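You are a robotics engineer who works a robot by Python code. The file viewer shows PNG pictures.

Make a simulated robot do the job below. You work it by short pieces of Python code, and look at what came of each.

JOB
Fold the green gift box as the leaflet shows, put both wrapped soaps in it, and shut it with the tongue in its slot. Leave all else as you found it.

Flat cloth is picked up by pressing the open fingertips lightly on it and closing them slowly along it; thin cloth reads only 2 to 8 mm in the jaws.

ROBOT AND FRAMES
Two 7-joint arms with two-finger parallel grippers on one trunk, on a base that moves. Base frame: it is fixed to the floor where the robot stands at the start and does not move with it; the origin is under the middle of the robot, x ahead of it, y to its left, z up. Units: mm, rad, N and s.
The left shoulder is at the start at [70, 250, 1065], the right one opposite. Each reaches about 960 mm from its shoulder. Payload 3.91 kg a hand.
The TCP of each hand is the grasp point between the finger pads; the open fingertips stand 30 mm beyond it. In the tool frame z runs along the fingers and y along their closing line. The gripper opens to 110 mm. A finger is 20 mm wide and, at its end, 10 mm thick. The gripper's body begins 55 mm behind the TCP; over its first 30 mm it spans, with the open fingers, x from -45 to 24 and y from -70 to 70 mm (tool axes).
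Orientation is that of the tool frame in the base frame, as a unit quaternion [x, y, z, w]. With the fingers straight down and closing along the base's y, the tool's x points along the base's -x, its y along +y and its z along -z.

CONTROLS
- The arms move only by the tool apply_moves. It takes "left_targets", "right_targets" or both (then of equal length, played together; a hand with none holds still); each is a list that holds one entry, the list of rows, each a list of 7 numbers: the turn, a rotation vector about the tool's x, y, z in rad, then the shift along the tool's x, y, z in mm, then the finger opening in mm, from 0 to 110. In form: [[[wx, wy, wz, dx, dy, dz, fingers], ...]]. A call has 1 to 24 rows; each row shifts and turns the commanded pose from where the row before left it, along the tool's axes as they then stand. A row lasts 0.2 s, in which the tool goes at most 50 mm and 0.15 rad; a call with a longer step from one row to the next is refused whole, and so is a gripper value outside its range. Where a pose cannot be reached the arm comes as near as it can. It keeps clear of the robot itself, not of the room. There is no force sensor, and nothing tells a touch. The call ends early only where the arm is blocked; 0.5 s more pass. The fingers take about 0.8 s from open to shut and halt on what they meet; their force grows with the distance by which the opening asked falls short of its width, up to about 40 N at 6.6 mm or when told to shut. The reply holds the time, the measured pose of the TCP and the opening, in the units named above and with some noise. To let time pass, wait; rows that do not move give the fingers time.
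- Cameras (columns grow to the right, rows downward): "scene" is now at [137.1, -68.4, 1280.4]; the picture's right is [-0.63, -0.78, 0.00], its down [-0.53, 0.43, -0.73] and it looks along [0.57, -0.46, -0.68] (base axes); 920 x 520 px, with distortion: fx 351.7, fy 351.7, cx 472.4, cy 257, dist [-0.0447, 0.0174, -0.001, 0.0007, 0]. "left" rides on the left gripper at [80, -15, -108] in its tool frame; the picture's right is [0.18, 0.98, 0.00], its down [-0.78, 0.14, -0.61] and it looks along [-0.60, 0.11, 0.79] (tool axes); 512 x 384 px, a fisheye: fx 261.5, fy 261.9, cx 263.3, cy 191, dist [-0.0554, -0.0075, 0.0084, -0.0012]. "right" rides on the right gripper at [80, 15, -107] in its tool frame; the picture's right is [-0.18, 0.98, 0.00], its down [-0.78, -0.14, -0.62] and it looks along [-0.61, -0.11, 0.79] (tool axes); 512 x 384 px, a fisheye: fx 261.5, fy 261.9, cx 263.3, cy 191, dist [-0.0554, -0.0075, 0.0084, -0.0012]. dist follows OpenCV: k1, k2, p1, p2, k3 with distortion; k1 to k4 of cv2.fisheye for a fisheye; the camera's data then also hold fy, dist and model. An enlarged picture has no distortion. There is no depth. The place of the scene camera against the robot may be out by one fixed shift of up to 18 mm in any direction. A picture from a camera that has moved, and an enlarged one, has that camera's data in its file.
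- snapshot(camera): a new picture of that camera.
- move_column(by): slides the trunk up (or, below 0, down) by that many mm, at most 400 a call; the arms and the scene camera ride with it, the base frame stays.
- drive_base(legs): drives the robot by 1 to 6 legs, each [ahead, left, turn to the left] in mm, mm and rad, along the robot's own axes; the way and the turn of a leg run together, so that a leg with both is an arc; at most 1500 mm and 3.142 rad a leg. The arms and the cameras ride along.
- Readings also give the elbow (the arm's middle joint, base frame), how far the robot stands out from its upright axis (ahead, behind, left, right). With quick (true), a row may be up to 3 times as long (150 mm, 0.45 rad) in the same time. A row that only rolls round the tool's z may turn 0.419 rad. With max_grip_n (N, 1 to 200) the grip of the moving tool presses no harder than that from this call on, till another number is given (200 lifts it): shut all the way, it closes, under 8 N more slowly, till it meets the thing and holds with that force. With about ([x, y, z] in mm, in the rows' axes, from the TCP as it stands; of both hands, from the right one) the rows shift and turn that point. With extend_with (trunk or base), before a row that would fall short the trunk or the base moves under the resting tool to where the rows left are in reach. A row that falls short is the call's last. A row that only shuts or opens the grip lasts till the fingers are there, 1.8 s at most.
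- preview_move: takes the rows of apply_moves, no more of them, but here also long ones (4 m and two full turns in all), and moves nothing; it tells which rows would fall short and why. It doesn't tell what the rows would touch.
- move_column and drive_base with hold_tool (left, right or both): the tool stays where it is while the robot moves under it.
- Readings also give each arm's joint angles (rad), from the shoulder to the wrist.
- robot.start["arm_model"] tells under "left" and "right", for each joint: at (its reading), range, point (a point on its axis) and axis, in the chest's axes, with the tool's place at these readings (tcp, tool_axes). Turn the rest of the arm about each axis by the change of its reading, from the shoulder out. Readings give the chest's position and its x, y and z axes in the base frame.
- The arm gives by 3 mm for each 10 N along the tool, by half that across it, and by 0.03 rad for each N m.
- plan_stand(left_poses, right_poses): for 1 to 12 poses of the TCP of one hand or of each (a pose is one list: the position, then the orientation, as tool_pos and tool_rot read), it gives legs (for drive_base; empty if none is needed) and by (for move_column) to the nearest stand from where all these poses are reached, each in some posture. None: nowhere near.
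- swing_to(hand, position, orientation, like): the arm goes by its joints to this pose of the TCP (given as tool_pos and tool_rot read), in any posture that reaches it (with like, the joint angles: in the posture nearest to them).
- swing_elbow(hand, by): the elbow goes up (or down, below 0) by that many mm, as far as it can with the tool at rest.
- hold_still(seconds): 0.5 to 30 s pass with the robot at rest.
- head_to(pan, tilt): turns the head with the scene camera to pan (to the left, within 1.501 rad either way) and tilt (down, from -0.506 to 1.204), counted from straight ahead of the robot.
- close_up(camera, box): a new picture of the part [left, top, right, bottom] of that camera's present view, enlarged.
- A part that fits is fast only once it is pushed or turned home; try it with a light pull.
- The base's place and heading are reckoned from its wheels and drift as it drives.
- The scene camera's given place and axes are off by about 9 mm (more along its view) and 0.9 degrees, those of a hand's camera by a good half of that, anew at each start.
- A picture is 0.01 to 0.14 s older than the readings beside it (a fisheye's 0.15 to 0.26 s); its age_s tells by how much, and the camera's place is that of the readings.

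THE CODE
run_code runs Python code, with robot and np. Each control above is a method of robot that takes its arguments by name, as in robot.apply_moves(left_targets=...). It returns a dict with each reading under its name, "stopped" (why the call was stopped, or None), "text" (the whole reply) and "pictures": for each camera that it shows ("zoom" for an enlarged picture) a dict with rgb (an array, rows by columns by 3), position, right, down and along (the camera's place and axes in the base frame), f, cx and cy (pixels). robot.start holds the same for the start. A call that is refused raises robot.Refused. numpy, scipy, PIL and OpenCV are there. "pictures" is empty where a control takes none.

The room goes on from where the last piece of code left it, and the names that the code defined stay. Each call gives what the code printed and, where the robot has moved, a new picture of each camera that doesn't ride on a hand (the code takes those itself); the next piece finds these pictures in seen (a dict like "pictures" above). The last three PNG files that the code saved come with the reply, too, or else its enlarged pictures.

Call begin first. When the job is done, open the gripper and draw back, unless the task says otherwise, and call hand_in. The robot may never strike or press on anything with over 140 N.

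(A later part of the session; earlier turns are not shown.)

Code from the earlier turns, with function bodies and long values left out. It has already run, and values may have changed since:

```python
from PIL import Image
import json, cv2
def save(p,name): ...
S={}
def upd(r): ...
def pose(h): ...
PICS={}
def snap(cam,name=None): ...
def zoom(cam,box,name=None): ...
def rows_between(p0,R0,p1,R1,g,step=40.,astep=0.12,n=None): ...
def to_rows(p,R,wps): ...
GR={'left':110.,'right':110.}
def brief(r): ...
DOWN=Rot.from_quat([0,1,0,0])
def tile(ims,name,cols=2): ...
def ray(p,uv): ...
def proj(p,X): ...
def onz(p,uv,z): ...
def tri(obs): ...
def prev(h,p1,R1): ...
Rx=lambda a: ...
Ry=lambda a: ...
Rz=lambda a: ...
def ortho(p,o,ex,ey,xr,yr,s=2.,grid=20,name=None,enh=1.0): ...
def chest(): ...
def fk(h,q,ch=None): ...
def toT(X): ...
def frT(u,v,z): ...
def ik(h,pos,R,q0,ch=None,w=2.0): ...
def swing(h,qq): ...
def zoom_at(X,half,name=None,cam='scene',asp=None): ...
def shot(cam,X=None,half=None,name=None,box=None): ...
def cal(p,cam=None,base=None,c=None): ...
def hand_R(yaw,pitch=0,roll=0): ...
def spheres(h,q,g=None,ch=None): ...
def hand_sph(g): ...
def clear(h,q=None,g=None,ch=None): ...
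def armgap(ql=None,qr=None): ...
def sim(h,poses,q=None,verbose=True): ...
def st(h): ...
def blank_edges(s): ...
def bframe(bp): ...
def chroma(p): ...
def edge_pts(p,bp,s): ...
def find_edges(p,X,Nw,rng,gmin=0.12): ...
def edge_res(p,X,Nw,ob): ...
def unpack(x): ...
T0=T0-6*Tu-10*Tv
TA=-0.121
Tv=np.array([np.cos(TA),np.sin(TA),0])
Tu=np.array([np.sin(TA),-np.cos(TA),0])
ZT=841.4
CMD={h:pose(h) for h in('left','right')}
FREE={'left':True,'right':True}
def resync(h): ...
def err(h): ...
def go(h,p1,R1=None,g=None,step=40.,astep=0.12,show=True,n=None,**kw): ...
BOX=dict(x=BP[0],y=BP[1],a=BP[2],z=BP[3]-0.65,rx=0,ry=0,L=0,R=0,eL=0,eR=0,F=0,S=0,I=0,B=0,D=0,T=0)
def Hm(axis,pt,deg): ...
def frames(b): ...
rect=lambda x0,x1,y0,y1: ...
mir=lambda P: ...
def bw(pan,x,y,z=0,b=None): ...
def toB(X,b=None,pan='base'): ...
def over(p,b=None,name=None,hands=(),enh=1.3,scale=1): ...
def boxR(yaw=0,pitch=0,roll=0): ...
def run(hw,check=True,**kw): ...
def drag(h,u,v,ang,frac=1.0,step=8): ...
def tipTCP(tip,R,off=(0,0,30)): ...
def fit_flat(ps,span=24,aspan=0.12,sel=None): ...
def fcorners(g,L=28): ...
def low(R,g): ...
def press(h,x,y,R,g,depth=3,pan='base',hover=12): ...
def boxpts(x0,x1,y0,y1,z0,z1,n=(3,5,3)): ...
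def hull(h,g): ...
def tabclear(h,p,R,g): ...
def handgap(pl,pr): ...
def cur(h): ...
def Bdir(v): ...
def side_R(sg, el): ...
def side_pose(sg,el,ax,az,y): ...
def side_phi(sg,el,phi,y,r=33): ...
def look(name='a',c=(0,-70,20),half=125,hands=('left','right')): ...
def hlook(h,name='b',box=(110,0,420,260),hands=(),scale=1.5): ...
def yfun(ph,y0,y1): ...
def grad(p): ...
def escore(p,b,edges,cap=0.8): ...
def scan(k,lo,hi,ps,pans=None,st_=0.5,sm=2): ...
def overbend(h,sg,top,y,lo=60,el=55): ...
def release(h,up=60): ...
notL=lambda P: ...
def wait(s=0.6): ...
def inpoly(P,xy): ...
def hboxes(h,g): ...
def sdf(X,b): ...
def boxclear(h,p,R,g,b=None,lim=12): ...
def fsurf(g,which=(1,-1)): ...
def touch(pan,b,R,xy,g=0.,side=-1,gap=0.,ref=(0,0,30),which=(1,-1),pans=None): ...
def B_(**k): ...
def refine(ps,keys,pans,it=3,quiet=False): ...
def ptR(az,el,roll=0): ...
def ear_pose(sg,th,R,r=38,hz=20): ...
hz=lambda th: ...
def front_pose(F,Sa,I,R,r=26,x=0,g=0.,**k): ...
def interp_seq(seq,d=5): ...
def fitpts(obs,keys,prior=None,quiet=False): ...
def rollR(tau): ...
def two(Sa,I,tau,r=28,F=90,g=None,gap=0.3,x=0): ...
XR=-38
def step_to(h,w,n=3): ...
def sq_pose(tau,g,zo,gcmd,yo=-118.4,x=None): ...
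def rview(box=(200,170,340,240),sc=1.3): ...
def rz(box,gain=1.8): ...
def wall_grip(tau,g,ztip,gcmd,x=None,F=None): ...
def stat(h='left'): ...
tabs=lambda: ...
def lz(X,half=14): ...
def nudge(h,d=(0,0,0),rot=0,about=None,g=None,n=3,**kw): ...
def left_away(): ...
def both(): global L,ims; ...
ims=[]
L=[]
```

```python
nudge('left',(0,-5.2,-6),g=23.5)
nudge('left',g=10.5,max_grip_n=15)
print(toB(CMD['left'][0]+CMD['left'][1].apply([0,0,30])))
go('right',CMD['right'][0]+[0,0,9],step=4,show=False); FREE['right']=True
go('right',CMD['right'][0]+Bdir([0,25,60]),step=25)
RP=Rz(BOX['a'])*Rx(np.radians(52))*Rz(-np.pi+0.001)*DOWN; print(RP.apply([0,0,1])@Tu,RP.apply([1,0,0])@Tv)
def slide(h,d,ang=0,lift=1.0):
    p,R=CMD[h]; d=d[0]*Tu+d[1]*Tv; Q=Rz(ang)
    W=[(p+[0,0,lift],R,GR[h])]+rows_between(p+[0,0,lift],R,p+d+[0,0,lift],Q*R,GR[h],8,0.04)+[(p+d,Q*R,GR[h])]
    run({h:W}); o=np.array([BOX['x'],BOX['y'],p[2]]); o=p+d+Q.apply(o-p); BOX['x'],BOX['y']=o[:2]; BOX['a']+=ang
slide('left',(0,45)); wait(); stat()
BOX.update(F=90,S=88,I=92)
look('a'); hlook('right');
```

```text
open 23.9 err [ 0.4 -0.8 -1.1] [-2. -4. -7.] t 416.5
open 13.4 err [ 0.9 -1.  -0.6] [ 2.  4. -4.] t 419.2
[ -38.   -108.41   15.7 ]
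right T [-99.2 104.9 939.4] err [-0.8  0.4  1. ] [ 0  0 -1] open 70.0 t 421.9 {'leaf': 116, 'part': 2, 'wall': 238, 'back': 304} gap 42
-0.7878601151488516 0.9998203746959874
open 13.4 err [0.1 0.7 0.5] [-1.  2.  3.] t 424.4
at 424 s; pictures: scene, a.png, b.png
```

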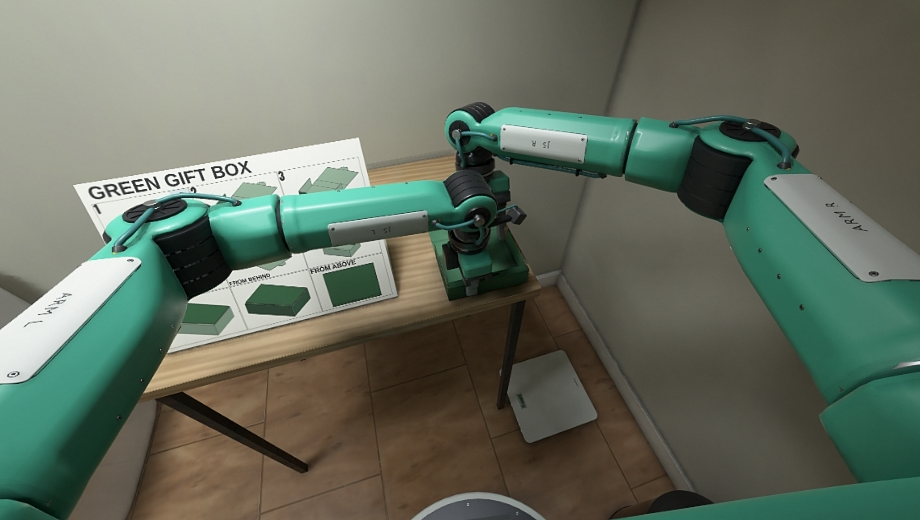

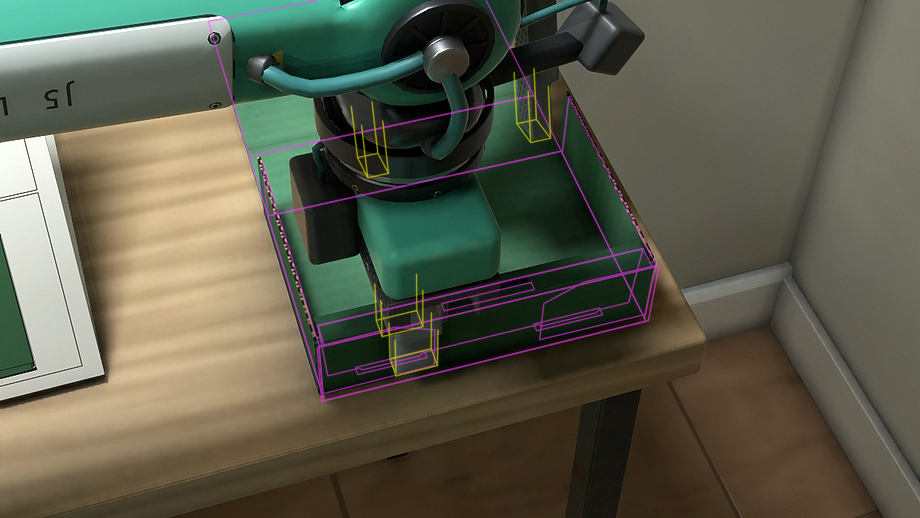

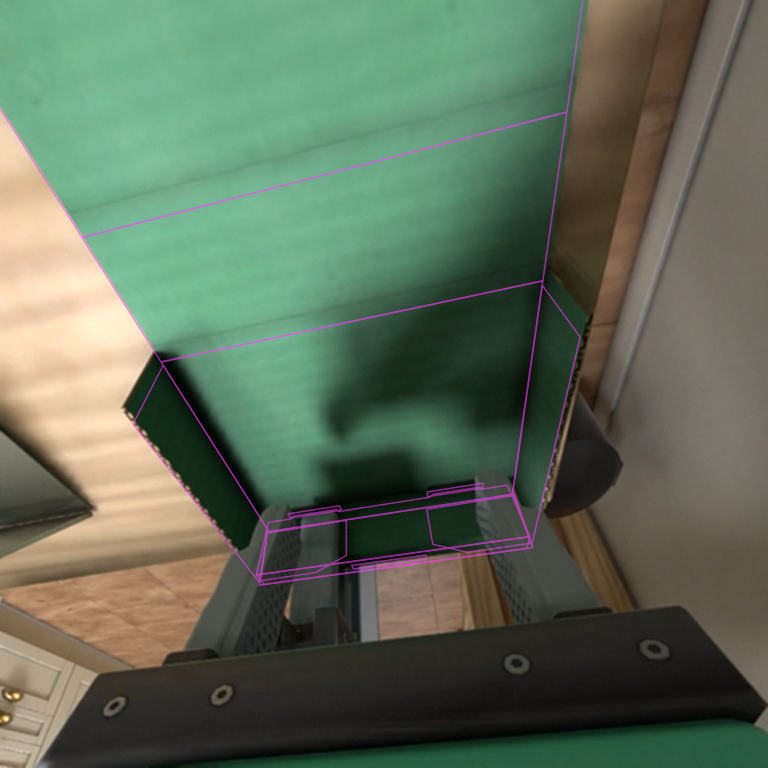

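```python
print('gap now',handgap(cur('left'),cur('right')),armgap(),err('right'))
_run0=run
def run(hw,check=True,mingap=8,**kw):
    if check:
        n=max(len(v) for v in hw.values()); g0=handgap(cur('left'),cur('right'))
        for i in range(n):
            P={h:(hw[h][min(i,len(hw[h])-1)] if h in hw else cur(h)) for h in('left','right')}
            if np.linalg.norm(P['left'][0]-P['right'][0])<420:
                d=handgap(P['left'],P['right'])
                if d<min(mingap,g0-0.5): raise RuntimeError(f'hands {d:.1f} at row {i}/{n}')
    return _run0(hw,check=check,**kw)
def strip_pose(x,y,dz,R=None):
    R=RP if R is None else R
    c=bw('base',x,y,0)-R.apply([0,0,30]); c[2]=bw('base',0,0,43.15+dz)[2]-low(R,0); return c,R,0.
w=strip_pose(68,-103,0); print(handgap(cur('left'),w),boxclear('right',*w))
sim('right',[(CMD['right'][0]+Bdir([110,30,10]),CMD['right'][1]),(w[0]+Bdir([50,0,20]),RP),w[:2]])
```

```text
gap now 7.3133692087782665 -2 (array([-0.44,  0.26,  0.63]), array([ 0.,  0., -0.]))
21.02308926220431 ['R:f+ 4.4', 'eR:f+ 2.8', 'F:f+ 3.9', 'S:f+ -0.3', 'I:f+ -0.2']
right [ 12.14 132.46 948.47] {'leaf': 169, 'wall': 204, 'back': 272, 'gap': 37} ikerr 0.0 q [ 1.48  0.39 -1.65  1.09 -1.44  1.69  0.52]
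right [ 35.86  31.72 931.55] {'leaf': 241, 'wall': 66, 'back': 298, 'gap': 31} ikerr 0.0 q [ 1.07  0.91 -1.28  1.53 -0.96  1.17  0.16]
right [-14.13  32.7  911.55] {'leaf': 223, 'wall': 80, 'back': 404, 'gap': 12} ikerr 0.0 q [ 1.06  0.85 -1.31  1.57 -1.02  1.08  0.23]
at 424 s; pictures: none, as the robot has not moved
```

```python
w=strip_pose(64,-99,0)
go('right',CMD['right'][0]+Bdir([0,30,10]),show=False)
go('right',CMD['right'][0]+Bdir([130,10,0]),g=0,show=False)
r=upd(robot.swing_elbow(hand='right',by=-60))
go('right',w[0]+Bdir([60,0,25]),RP); st('right')
go('right',w[0]+Bdir([0,0,8]),RP,step=15); wait()
hlook('right','a',hands=['right','left'])
p=shot('right',bw('base',0,-106,8),45); Image.fromarray(np.clip(cv2.resize(p['rgb'],None,fx=1.5,fy=1.5)*1.7,0,255).astype(np.uint8)).save('b.png')
Image.fromarray(lz(bw('base',45,-106,0),25)).save('c.png')
```

```text
right T [ 41.7  35.6 937.1] err [-0.2  0.   0.5] [-1  3 -1] open 0.0 t 430.1 {'leaf': 295, 'part': 2, 'wall': 87, 'back': 404} gap 62
right q [0.85, 0.834, -0.904, 1.532, -1.171, 1.344, 0.265] elbowT [ 295. -325. 1040.] tcpT [ 41.7  35.6 937.1] {'leaf': 295, 'part': 2, 'wall': 87, 'back': 404} gap 62
right T [-18.   36.  919.7] err [ 0.1 -0.7  0.1] [-1  3 -1] open 0.0 t 431.6 {'leaf': 234, 'part': 2, 'wall': 105, 'back': 403} gap 3
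at 432 s; pictures: scene, a.png, b.png, c.png
```

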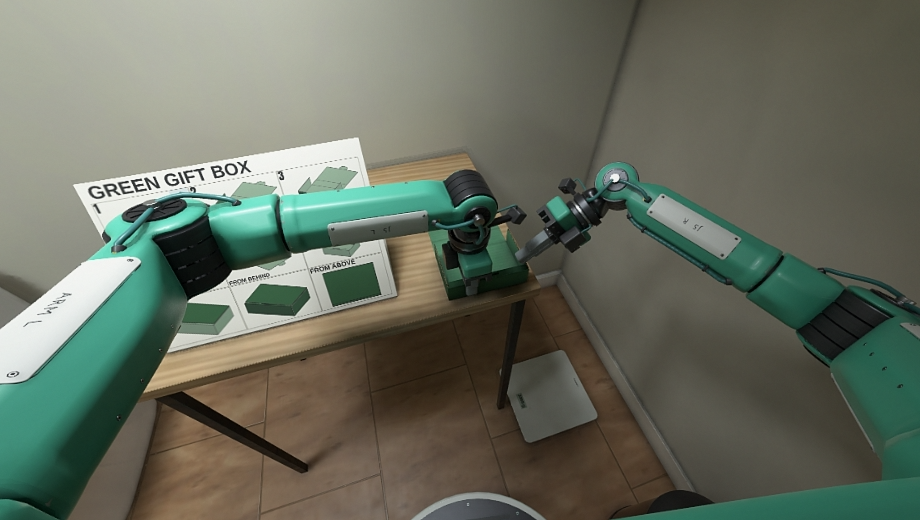

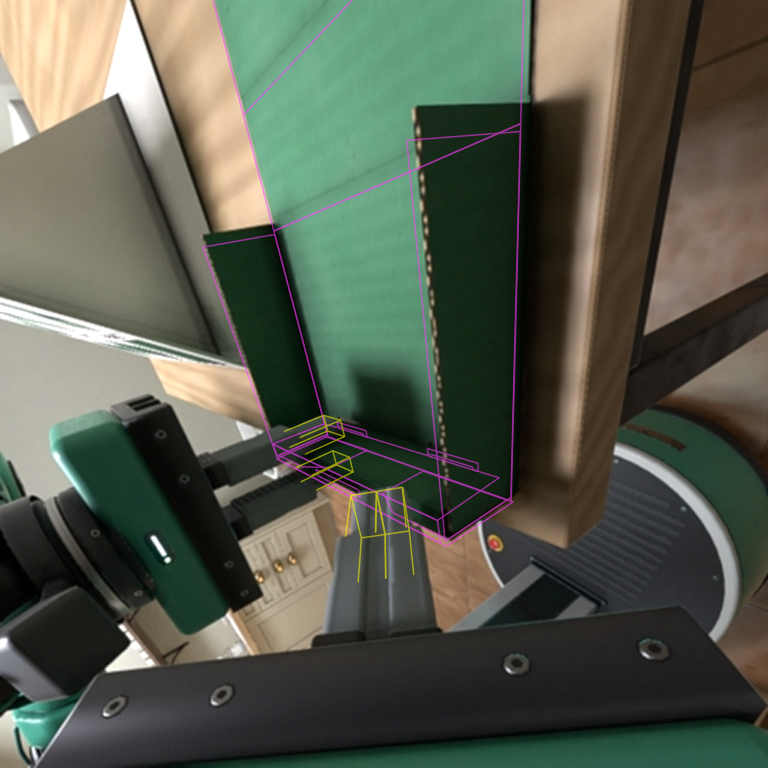

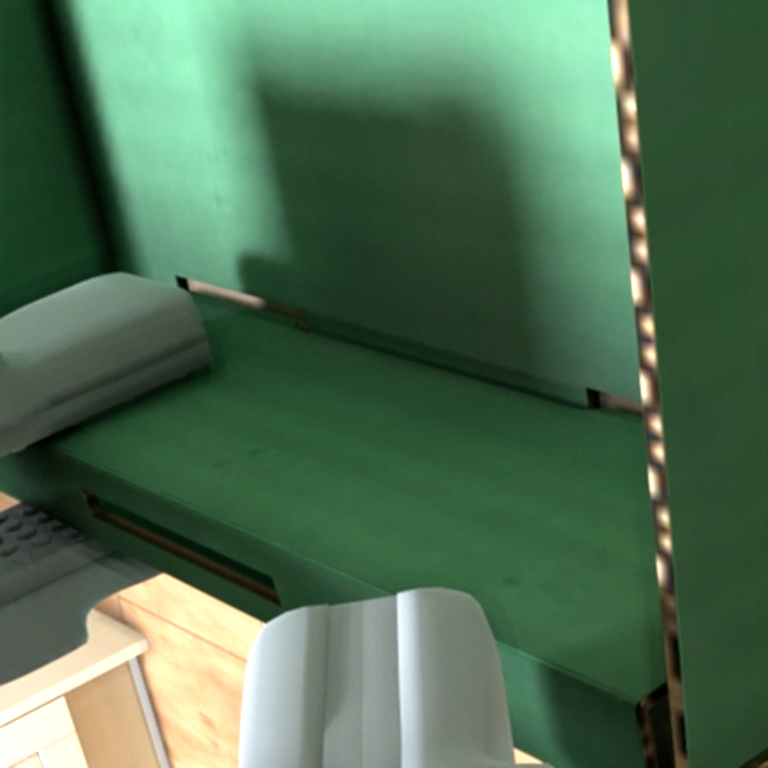

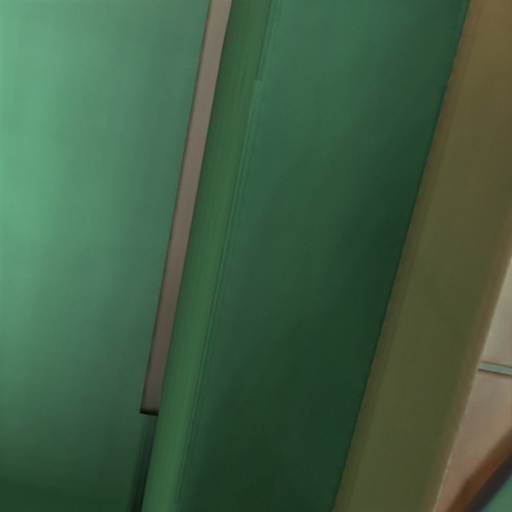

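```python
BOX['x'],BOX['y']=(bw('base',0,2.5))[:2]
def rzz(gain=1.7):
    p=shot('right',bw('base',-5,-106,3),40); return np.clip(p['rgb']*gain,0,255).astype(np.uint8)[130:380]
def both2():
    A=rzz(); B=lz(bw('base',45,-106,0),25)[230:480,90:330]
    return np.concatenate([A,B],1)
nudge('left',(0,0,-0.5),g=10.5,max_grip_n=6,n=2); ims=[both2()]
go('right',*strip_pose(64,-99,3)); FREE['right']=False
for dz in(0,-2,-4):
    go('right',*strip_pose(64,-99,dz),show=False); wait(0.5); stat('right'); print('  left',S['left_opening'],err('left')[0]); ims.append(both2())
tile(ims,'a',2)
```

```text
open 13.2 err [0.6 0.3 0.9] [-0. -3.  0.] t 433.3
right T [-17.7  39.9 912.9] err [ 0.2  0.5 -1.5] [-1  3 -1] open 0.0 t 434.0 {'leaf': 233, 'part': 2, 'wall': 107, 'back': 400} gap 4
open 0.0 err [ 0.6 -1.  -0.7] [-1.  3. -1.] t 435.0
  left 13.1 [1.12 0.81 1.46]
open 0.0 err [ 0.3 -0.2  0.4] [ 2.  0. -1.] t 436.0
  left 13.1 [1.11 0.91 1.46]
open 0.0 err [0.1 1.5 2.8] [4. 2. 0.] t 436.9
  left 13.1 [1.12 0.81 1.36]
at 437 s; pictures: scene, a.png
```

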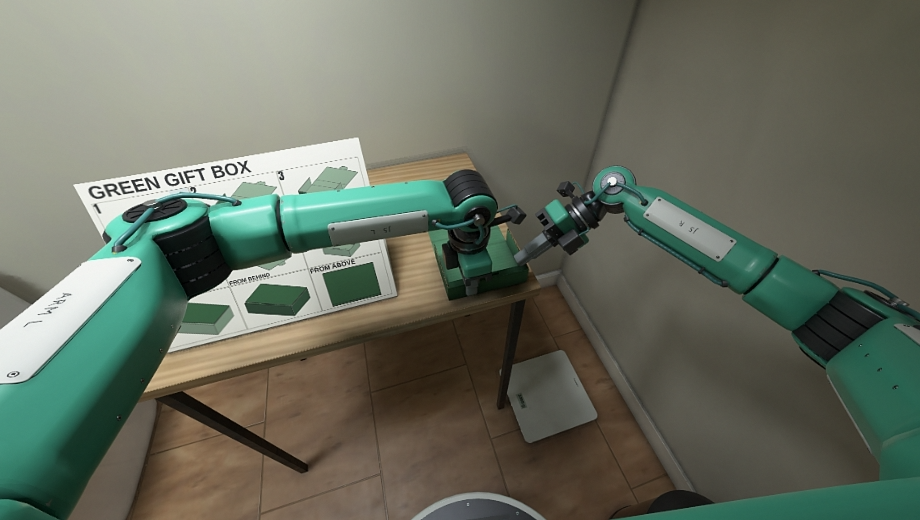

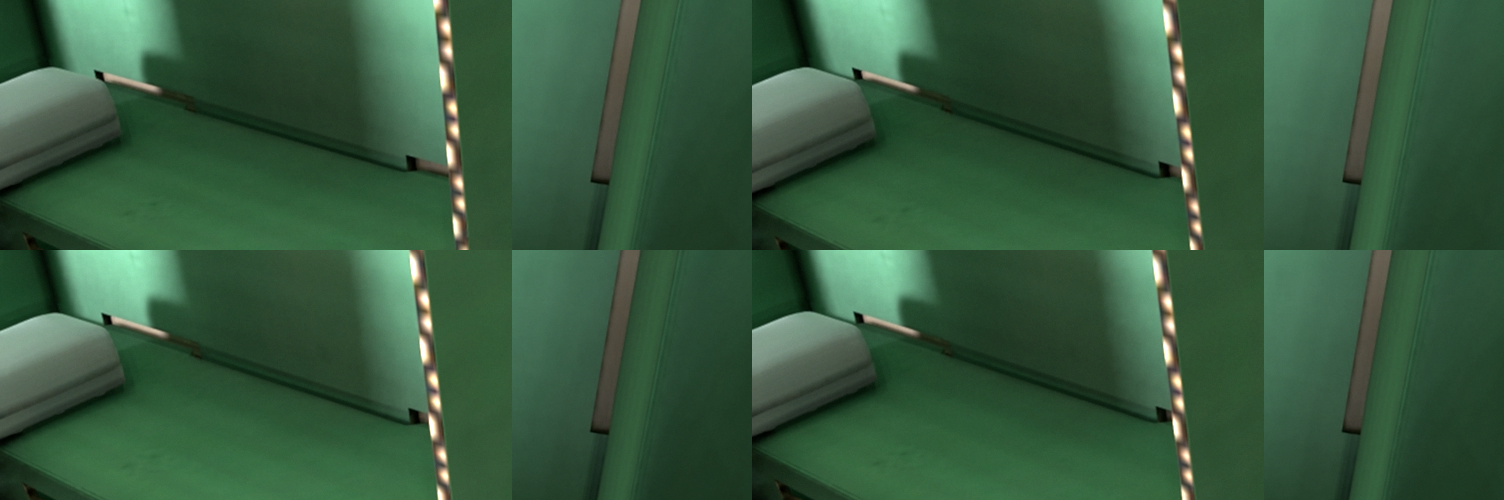

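```python
def big(cam,X,half=10,crop=256,sc=3,gain=1.8):
    p=shot(cam,X,half); uv=proj(p,[X])[0].astype(int); H,W=p['rgb'].shape[:2]
    c0=int(np.clip(uv[0]-crop//2,0,W-crop)); r0=int(np.clip(uv[1]-crop//2,0,H-crop))
    im=p['rgb'][r0:r0+crop,c0:c0+crop].astype(float); im=255*(np.clip(im*gain,0,255)/255)**0.75
    return cv2.resize(im.astype(np.uint8),None,fx=sc,fy=sc,interpolation=cv2.INTER_CUBIC)
tile([big('right',bw('base',-40,-106,0)),big('right',bw('base',22,-106,0))],'a')
p=shot('scene',bw('base',55,-108,40),30); save(p,'b.png')
```

```text
at 437 s; pictures: a.png, b.png
```

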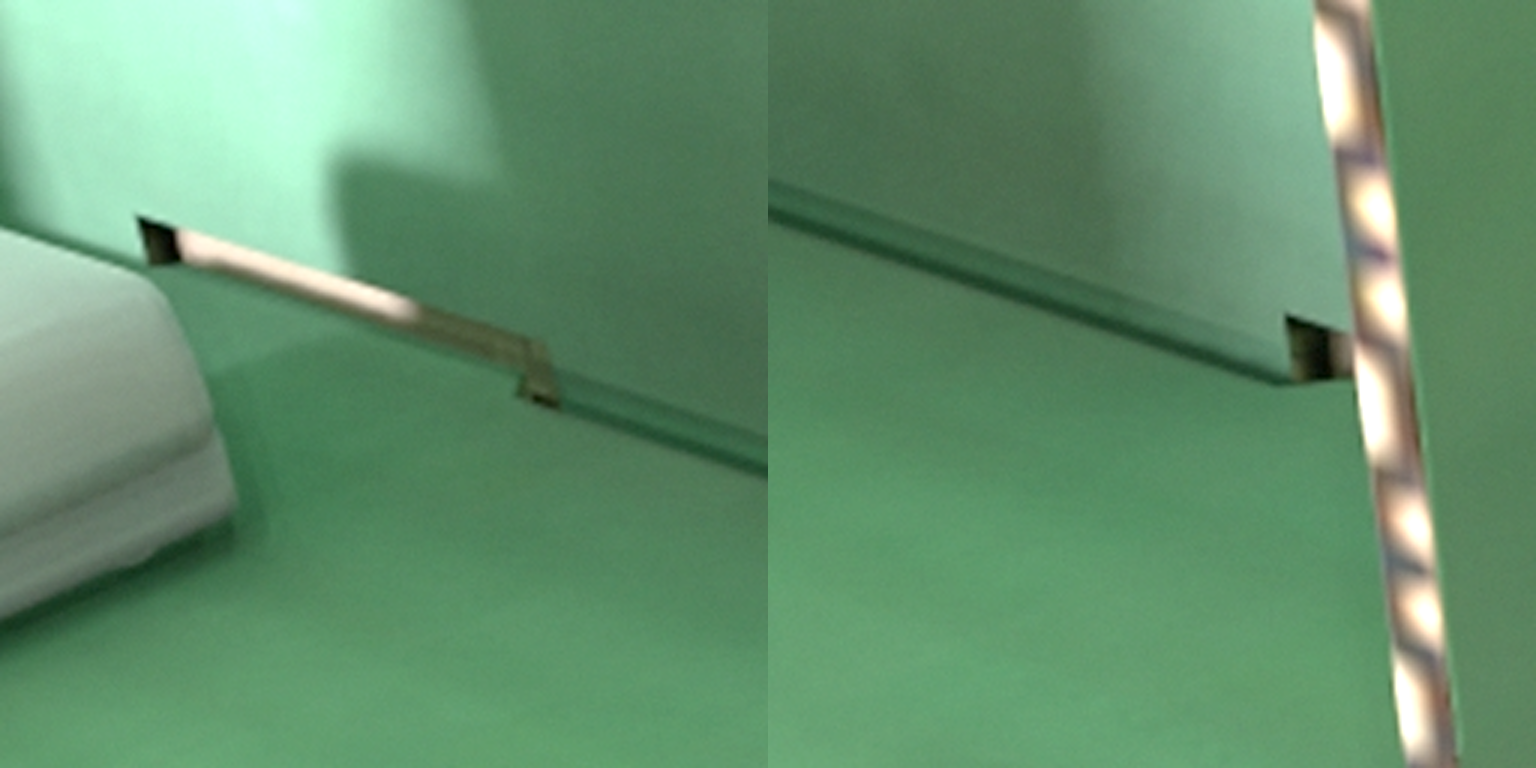

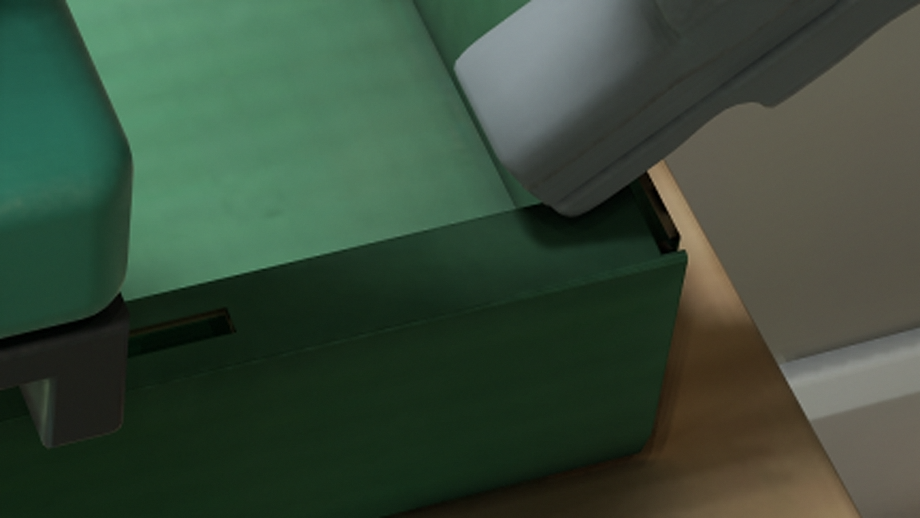

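```python
def slots(): return [big('right',bw('base',-44,-106,0),sc=2)[80:400],big('right',bw('base',15,-106,0),sc=2)[80:400],cv2.resize(lz(bw('base',45,-106,0),25)[300:460,90:346],None,fx=2,fy=2)]
nudge('left',(0,1.7,0),g=16.8,max_grip_n=200); stat('right'); ims=slots()
go('right',*strip_pose(64,-99,-6),show=False); wait(0.5); stat('right'); ims+=slots()
tile(ims,'a',3)
```

```text
open 17.2 err [ 1.7  0.4 -0.8] [2. 1. 0.] t 438.4
open 0.0 err [0.4 1.1 1.9] [4. 2. 0.] t 438.4
open 0.0 err [0.5 1.3 3.5] [6. 2. 0.] t 439.3
at 439 s; pictures: scene, a.png
```

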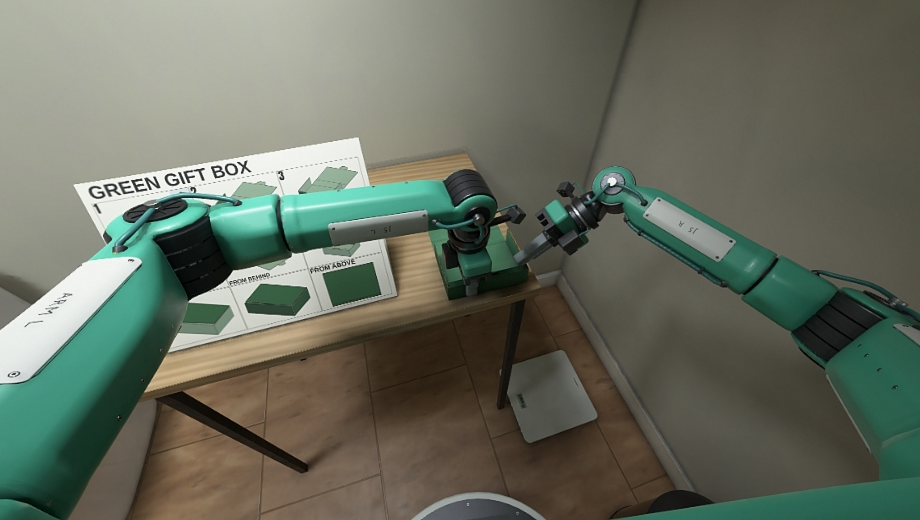

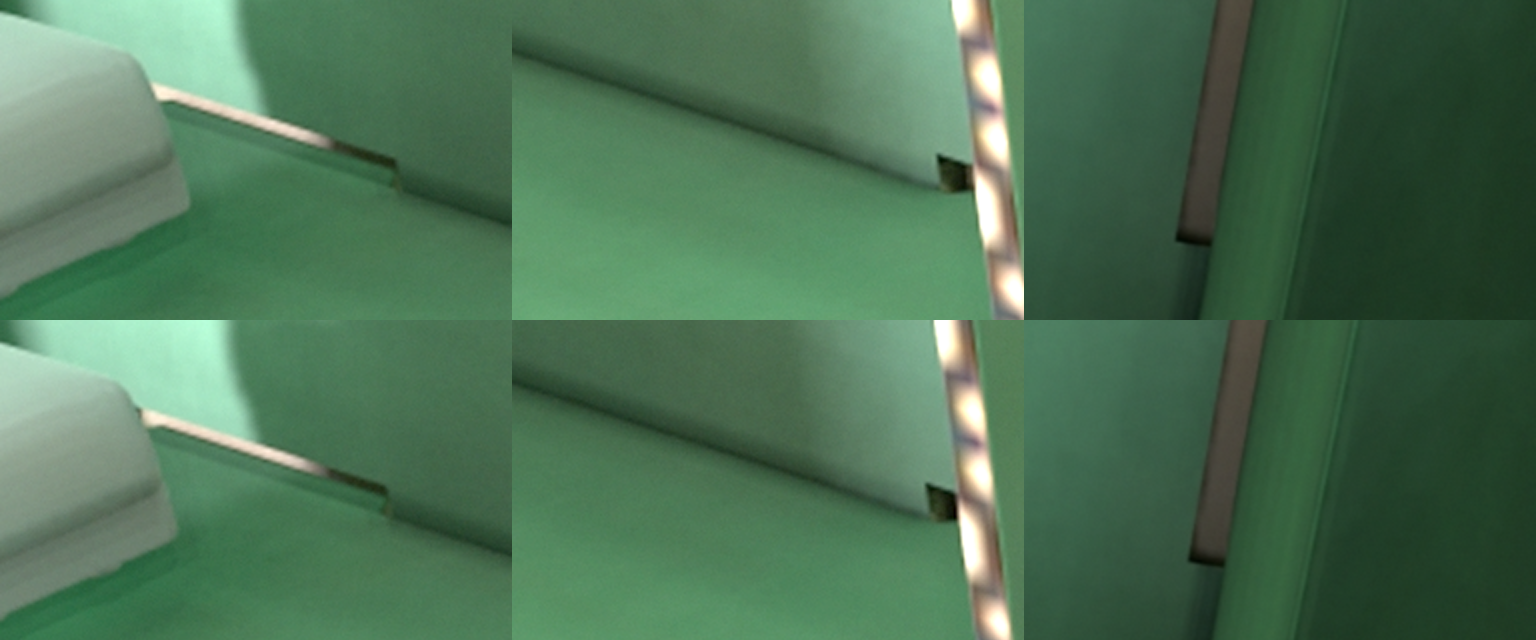

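```python
wait(5)
go('right',*strip_pose(64,-99,5),step=3,show=False); FREE['right']=True; wait(0.6); stat('right'); ims=slots()
nudge('left',(0,-2.5,0),g=22); ims+=slots()
nudge('left',(0,-6,0),g=38); ims+=slots()
tile(ims,'a',3); look('b',c=(0,-100,20),half=75);
```

```text
open 0.0 err [ 0.2  1.3 -0. ] [ 2.  3. -2.] t 446.2
open 22.4 err [-0.3 -0.8 -1. ] [3. 3. 0.] t 448.2
open 38.2 err [ 0.6  1.  -0. ] [5. 4. 0.] t 449.7
at 450 s; pictures: scene, a.png, b.png
```

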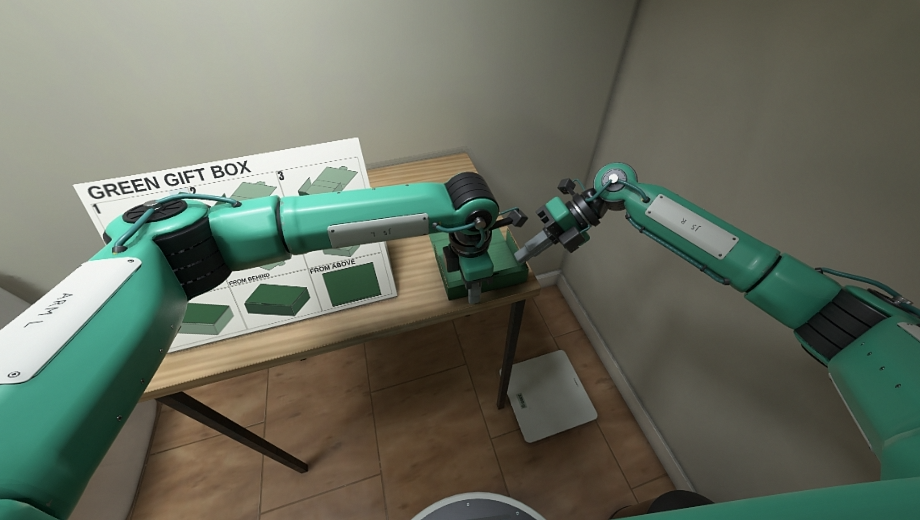

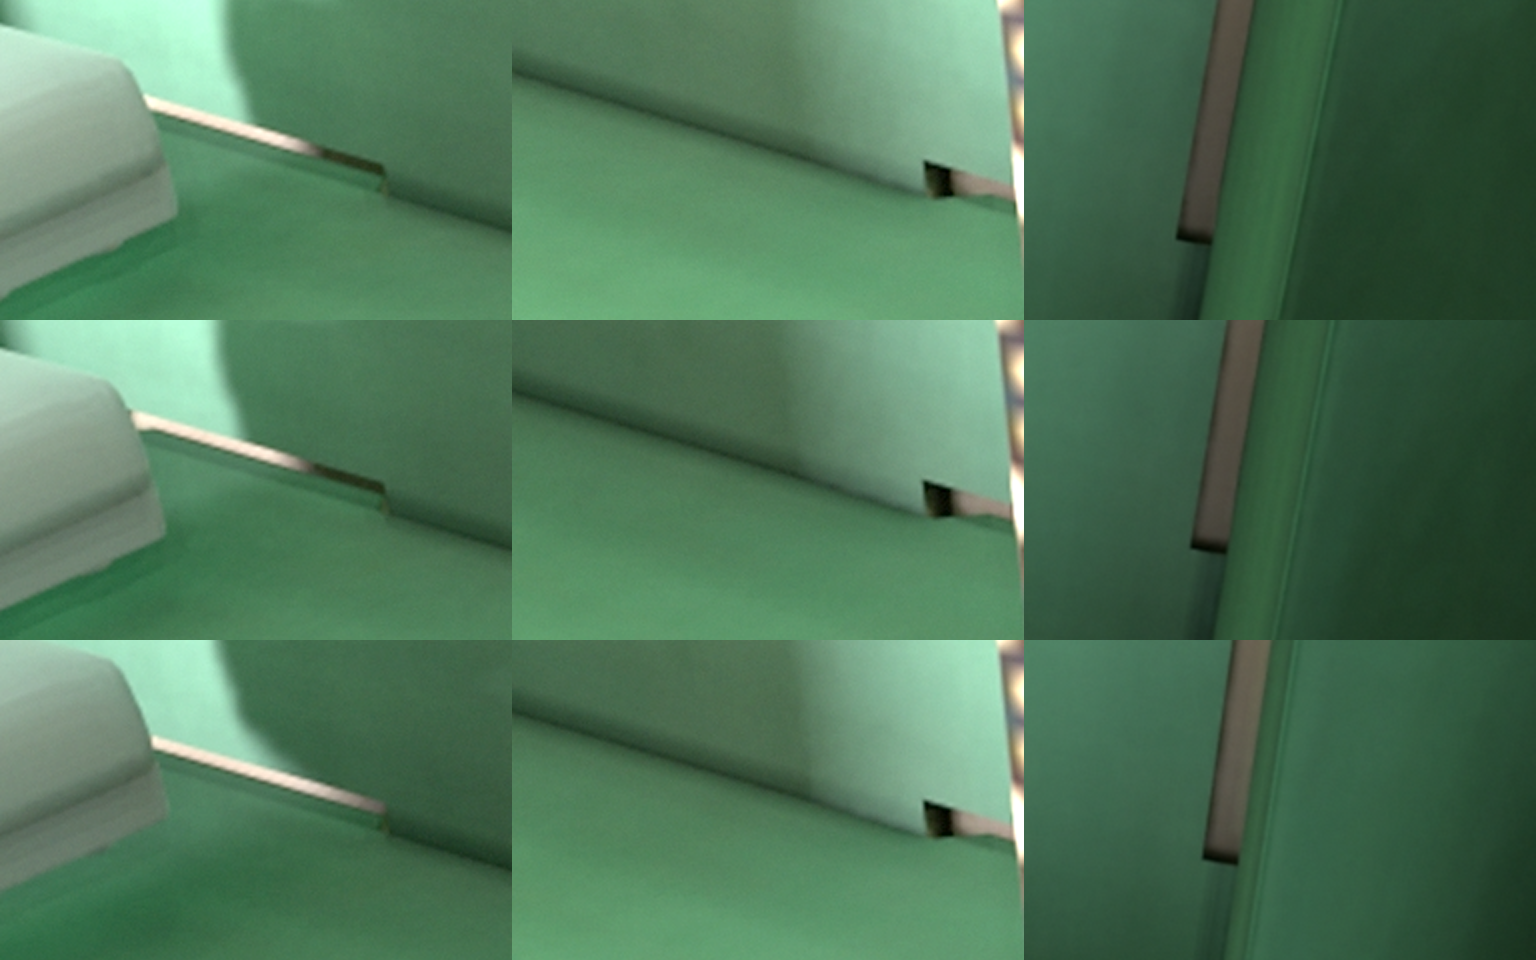

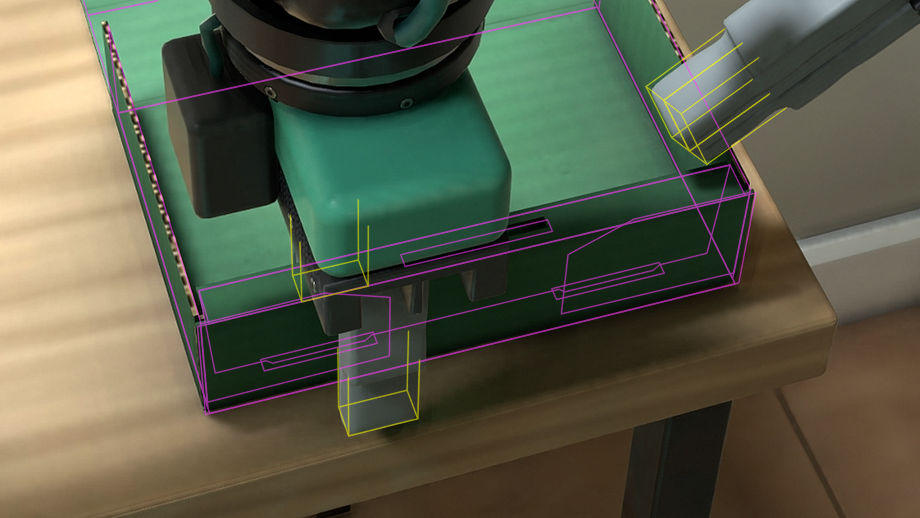

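```python
go('right',CMD['right'][0]+Bdir([45,0,8]),step=20,show=False)
go('right',CMD['right'][0]+Bdir([50,30,40]),step=25); wait()
BOX.update(F=90,S=92,I=88,L=89,R=89)
look(None,c=(0,-30,20),half=150); fit_flat([PICS['s']],span=3,aspan=0.02,sel=lambda P:(abs(P[:,0])<82)&(P[:,1]>20))
print(toB(pose('left')[0]))
p=bw('base',XR,-111.8,16)-rollR(0).apply([0,0,30])
go('left',p,rollR(0),20,show=False); run({'left':[(p,rollR(0),10.)]*2},max_grip_n=12); stat()
def slide_to(h,u,v,ang):
    p,R=CMD[h]; o0=np.array([BOX['x'],BOX['y'],0]); da=TA+ang-BOX['a']; p1=frT(u,v,0)+Rz(da).apply(p-o0); d=p1-p
    slide(h,(d@Tu,d@Tv),da)
slide_to('left',-72,140,-0.13); wait(); stat()
look(None,c=(0,0,20),half=160); fit_flat([PICS['s']],span=6,aspan=0.04,sel=lambda P:(abs(P[:,0])<82)&(P[:,1]>20)); over(PICS['s'],name='a');
```

```text
right T [ 77.1  68.5 964.7] err [-0.5  0.7  0.2] [ 1  2 -1] open 0.0 t 451.8 {'leaf': 327, 'part': 2, 'wall': 91, 'back': 372} gap 82
fit shift [ -3.26 -83.25  -0.01] n [15] med 0.14 -> T [-106.6   56.7  842. ] ang -0.025
[-36.4  -33.47  45.26]
open 13.1 err [1.3 0.4 0.4] [ 5. -3. -1.] t 454.2
open 13.0 err [ 1.1  0.8 -0.1] [ 4. -5. -3.] t 457.9
fit shift [ 2.17  3.4  -0.  ] n [5] med 0.03 -> T [-69.6 143.4 842. ] ang -0.133
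at 458 s; pictures: scene, a.png
```

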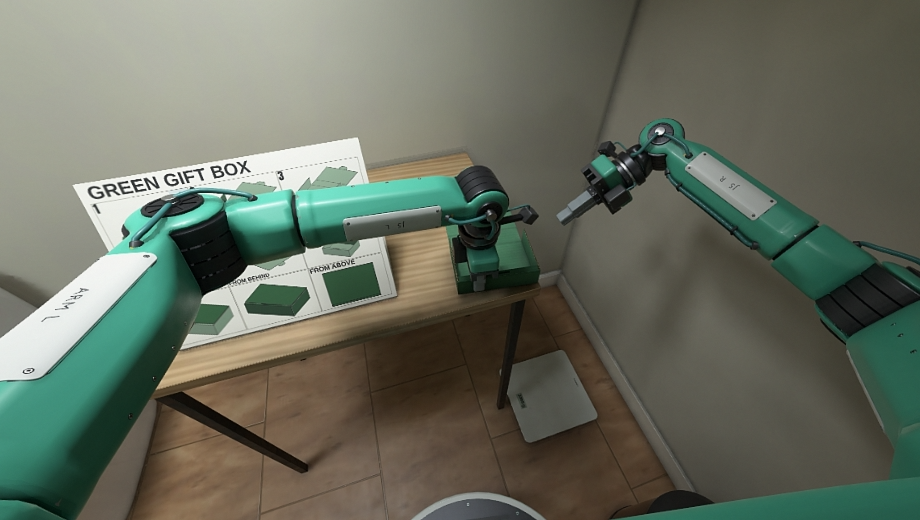

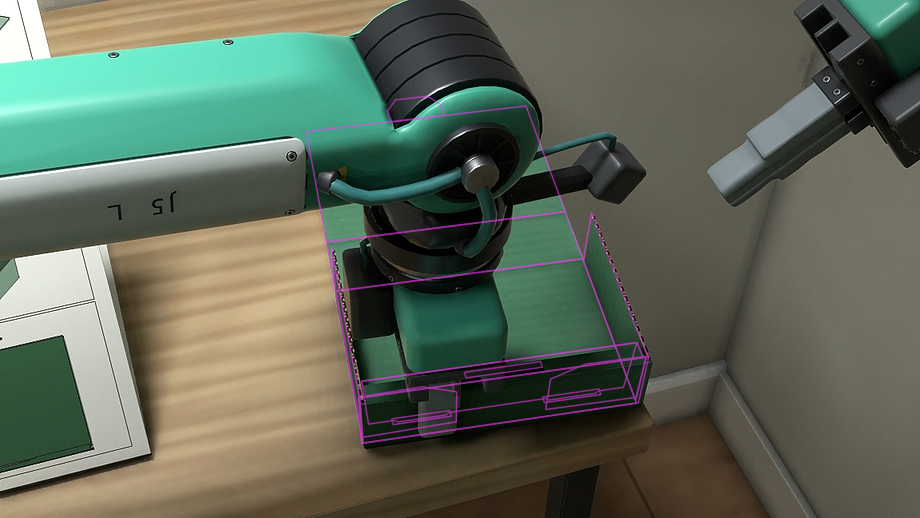

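```python
p,R=CMD['left']; run({'left':[(p,R,30.)]*2},max_grip_n=200); FREE['left']=True
go('left',p+[0,0,55],step=15,show=False)
go('left',frT(-300,-110,1010),Rz(TA-0.2)*DOWN,70); wait()
look(None,c=(0,0,20),half=160); ps=PICS['s']
def fit_box(ps,keys=('x','y','a'),pans=('Ft','Fb','S','St','L','R','F'),lim=8):
    b0=dict(BOX); refine(ps,list(keys),list(pans))
    d=np.linalg.norm(bw('base',0,-60)-bw('base',0,-60,b=b0))
    if d>lim: BOX.update(b0); raise RuntimeError(f'fit jumped {d:.1f}')
BOX['x'],BOX['y']=bw('base',0,-3)[:2]
fit_box([ps],pans=('Ft','Fb','S','St','L','R','F','B','D','T')); over(ps,name='a')
hlook('right');
```

```text
left T [-299.6 -109.6 1010.2] err [0.3 0.3 0.2] [ 1 -2 -2] open 70.0 t 463.2 {'leaf': 178, 'part': 0, 'wall': 673, 'back': 504} gap 317
refine {'x': -2.281, 'y': 0.865, 'a': 0.006} T [-70.6 138.  842. ] ang -0.127 {'L': 89.0, 'R': 89.0, 'eL': 90.6, 'eR': 90.1, 'F': 90.0, 'S': 92.0, 'I': 88.0, 'B': 0.0, 'D': 0.0, 'T': 0.0}
at 464 s; pictures: scene, a.png, b.png
```

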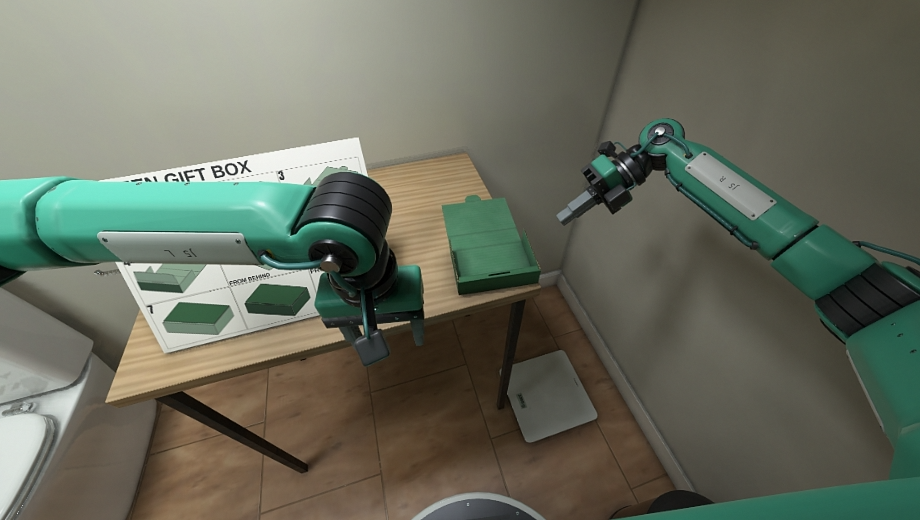

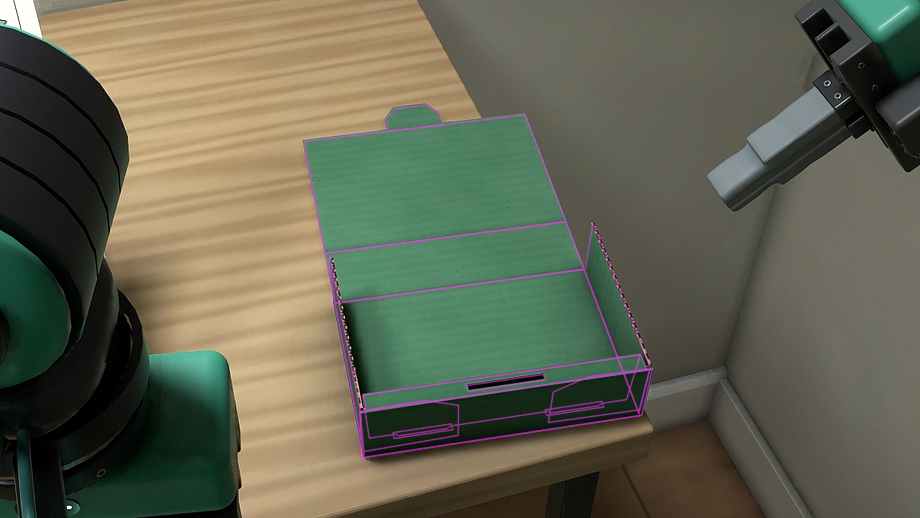

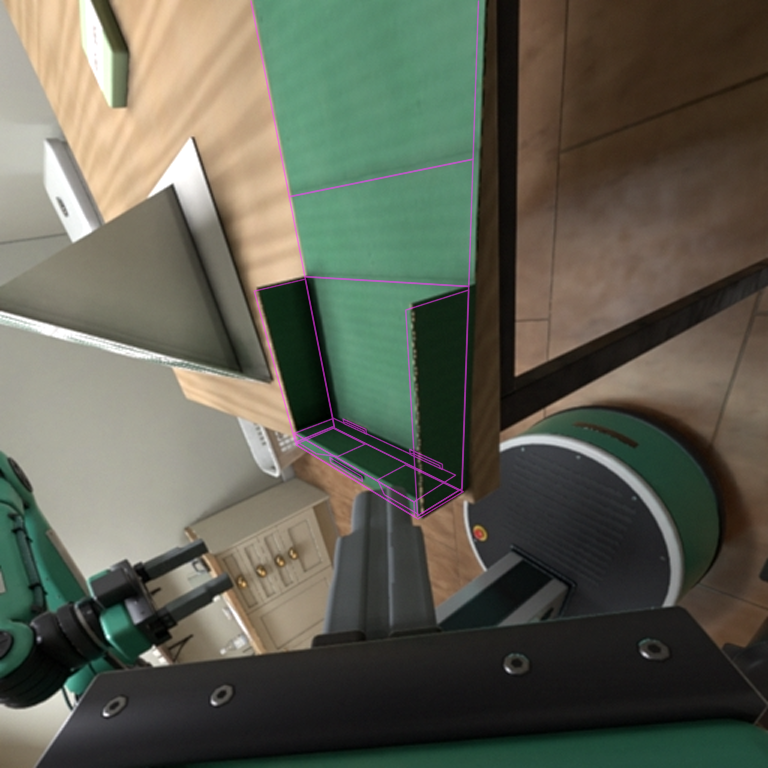

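```python
def drive_T(du,dv,turn=0):
    x,y,hd=S['robot x, y, heading']; d=du*Tu+dv*Tv
    a=d[0]*np.cos(hd)+d[1]*np.sin(hd); l=-d[0]*np.sin(hd)+d[1]*np.cos(hd)
    legs=[[float(a),float(l),0]]+([[0,0,float(turn)]] if turn else [])
    r=upd(robot.drive_base(legs=legs)); print(r['stopped'],S['robot x, y, heading'],toT([*S['robot x, y, heading'][:2],0]).round())
    wait(0.8)
    for h in CMD: resync(h)
def table_view(name='b'):
    p=shot('scene',frT(-150,200,ZT),260); ortho(p,T0+[0,0,ZT],Tu,Tv,(-340,60),(-60,440),s=1.6,grid=20,name=name,enh=1.3); return p
go('left',frT(-330,-170,1030),show=False)
drive_T(-10,120); st('left'); st('right')
upd(robot.head_to(pan=-0.15,tilt=0.95)); wait()
look(None,c=(0,0,20),half=160); ps=PICS['s']; over(ps,name='a'); table_view();
```

```text
None [40.6, -134.4, -0.32] [-305. -384.    0.]
left q [1.559, 0.606, -1.527, 2.489, -1.552, 1.604, -1.258] elbowT [-674.  110. 1210.] tcpT [-339.4  -49.6 1030.3] {'leaf': 87, 'part': 0, 'wall': 712, 'back': 386} gap 298
right q [0.946, 0.803, -0.89, 1.388, -1.141, 1.454, 0.227] elbowT [ 276. -184. 1056.] tcpT [ 67.3 187.7 965. ] {'leaf': 315, 'part': 2, 'wall': 101, 'back': 252} gap 298
at 469 s; pictures: scene, a.png, b.png
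```

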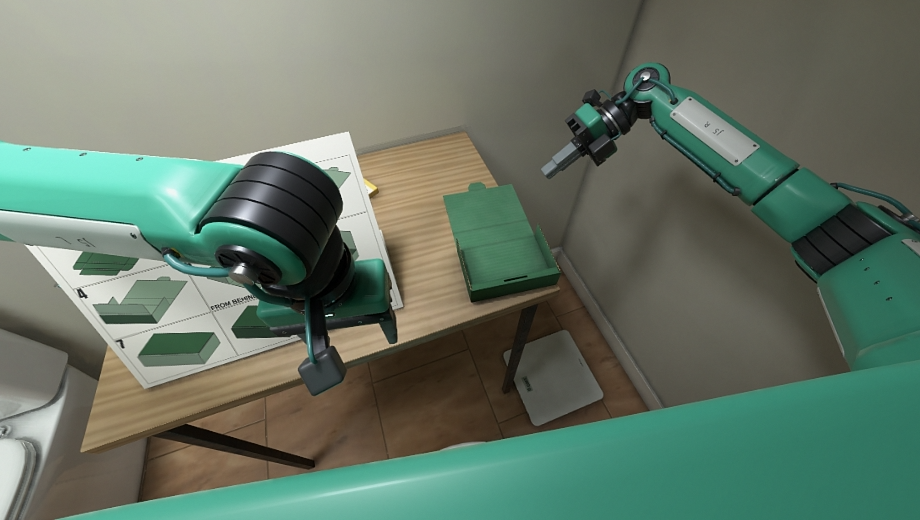

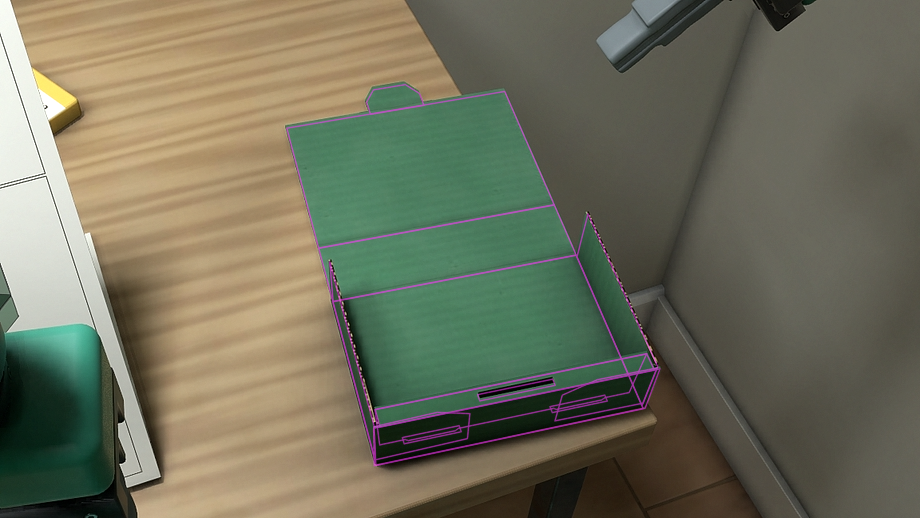

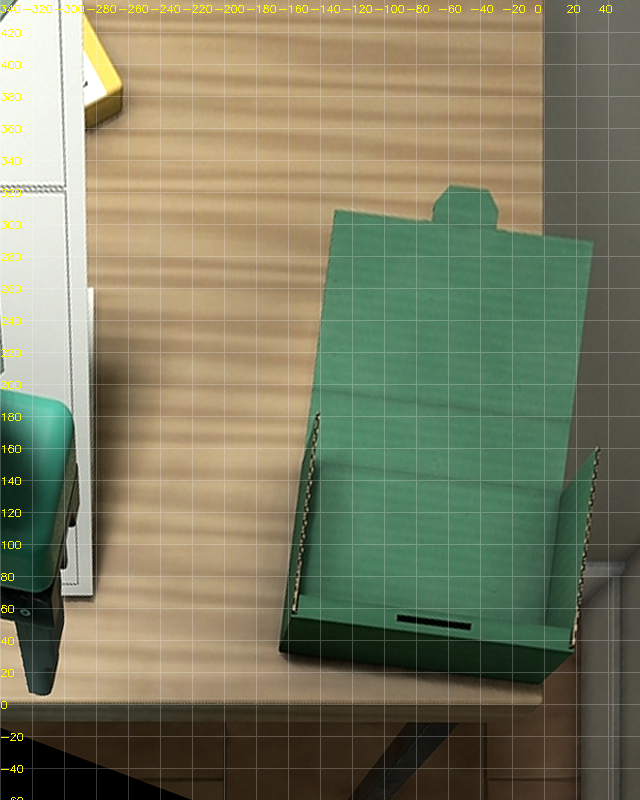

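```python
fit_box([ps],pans=('Ft','Fb','S','St','L','R','F','B','D','T'))
r=upd(robot.move_column(by=50)); wait(); resync('left'); resync('right'); print(S['chest position'])
RB=Rz(BOX['a'])*Rx(np.radians(50))*Rz(-np.pi+0.001)*DOWN
def back_pose(Bv,Dv,R=None,x=None,y=86):
    R=RB if R is None else R; b=B_(B=Bv,D=Dv); x=np.interp(Bv,[15,45],[76,66]) if x is None else x
    return touch('D',b,R,(x,y),pans=['D','B']),b
HL=boxR(0,-0.25); c=bw('base',-10,-58)-HL.apply([0,0,30]); c[2]=ZT+0.7-low(HL,70); hw=(c,HL,70)
for Bv in(0,10,20,35,50,70,92):
    w,b=back_pose(Bv,0.2*Bv); print(Bv,toB(w[0]+RB.apply([0,0,30])).round(),boxclear('right',*w,b),'tab',tabclear('right',*w).round(),'hands',handgap(hw,w).round(),boxclear('left',*hw,b))
sim('left',[(c+[0,0,80],HL),(c,HL)])
w0=back_pose(0,0)[0]; sim('right',[(w0[0]+Bdir([30,0,0]),RB),w0[:2],back_pose(45,9)[0][:2],back_pose(92,18)[0][:2]]);
```

```text
refine {'x': 0.8, 'y': -0.4, 'a': 0.0} T [-70.3 138.9 842. ] ang -0.127 {'L': 89.0, 'R': 89.0, 'eL': 90.6, 'eR': 90.1, 'F': 90.0, 'S': 92.0, 'I': 88.0, 'B': 0.0, 'D': 0.0, 'T': 0.0}
[45.4, -138.8, 1260.6]
0 [ 76.  86. -17.] ['D:f- -0.5'] tab 8.0 hands 130.0 ['base:f- 0.2']
10 [76. 88. -3.] ['D:f- -0.3'] tab 10.0 hands 131.0 ['base:f- 0.2']
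20 [74. 88. 12.] ['D:f- -0.4'] tab 19.0 hands 128.0 ['base:f- 0.2']
35 [69. 84. 34.] ['D:F- 0.1'] tab 31.0 hands 123.0 ['base:f- 0.2']
50 [66. 72. 56.] ['D:F- -0.1'] tab 50.0 hands 116.0 ['base:f- 0.2']
70 [66. 36. 80.] ['D:F- 0.0'] tab 73.0 hands 80.0 ['base:f- 0.2']
92 [66. -2. 86.] ['D:f+ 0.2'] tab 79.0 hands 45.0 ['base:f- 0.2', 'D:box 7.9', 'T:box 7.7']
left [-88.54  75.25 953.64] {'leaf': 71, 'wall': 460, 'back': 363, 'gap': 123} ikerr 0.0 q [ 1.42  0.03 -1.74  1.69 -1.99  1.47 -1.35]
left [-88.54  75.25 873.64] {'leaf': 56, 'wall': 460, 'back': 380, 'gap': 124} ikerr 0.0 q [ 1.32  0.01 -1.84  1.6  -2.09  1.37 -1.35]
right [ 68.51 207.84 844.01] {'leaf': 316, 'wall': 111, 'back': 239, 'gap': 297} ikerr 0.0 q [ 0.81  0.66 -0.95  1.1  -1.23  1.28  0.  ]
right [ 38.75 211.64 844.01] {'leaf': 286, 'wall': 151, 'back': 236, 'gap': 297} ikerr 0.0 q [ 0.8   0.64 -0.96  1.14 -1.26  1.24  0.05]
right [ 27.94 205.93 908.81] {'leaf': 280, 'wall': 130, 'back': 238, 'gap': 297} ikerr 0.0 q [ 0.85  0.71 -0.96  1.31 -1.25  1.25  0.2 ]
right [ 17.7  125.78 947.71] {'leaf': 265, 'wall': 86, 'back': 281, 'gap': 297} ikerr 0.0 q [ 0.76  0.9  -0.93  1.66 -1.24  1.17  0.35]
at 471 s; pictures: scene
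```

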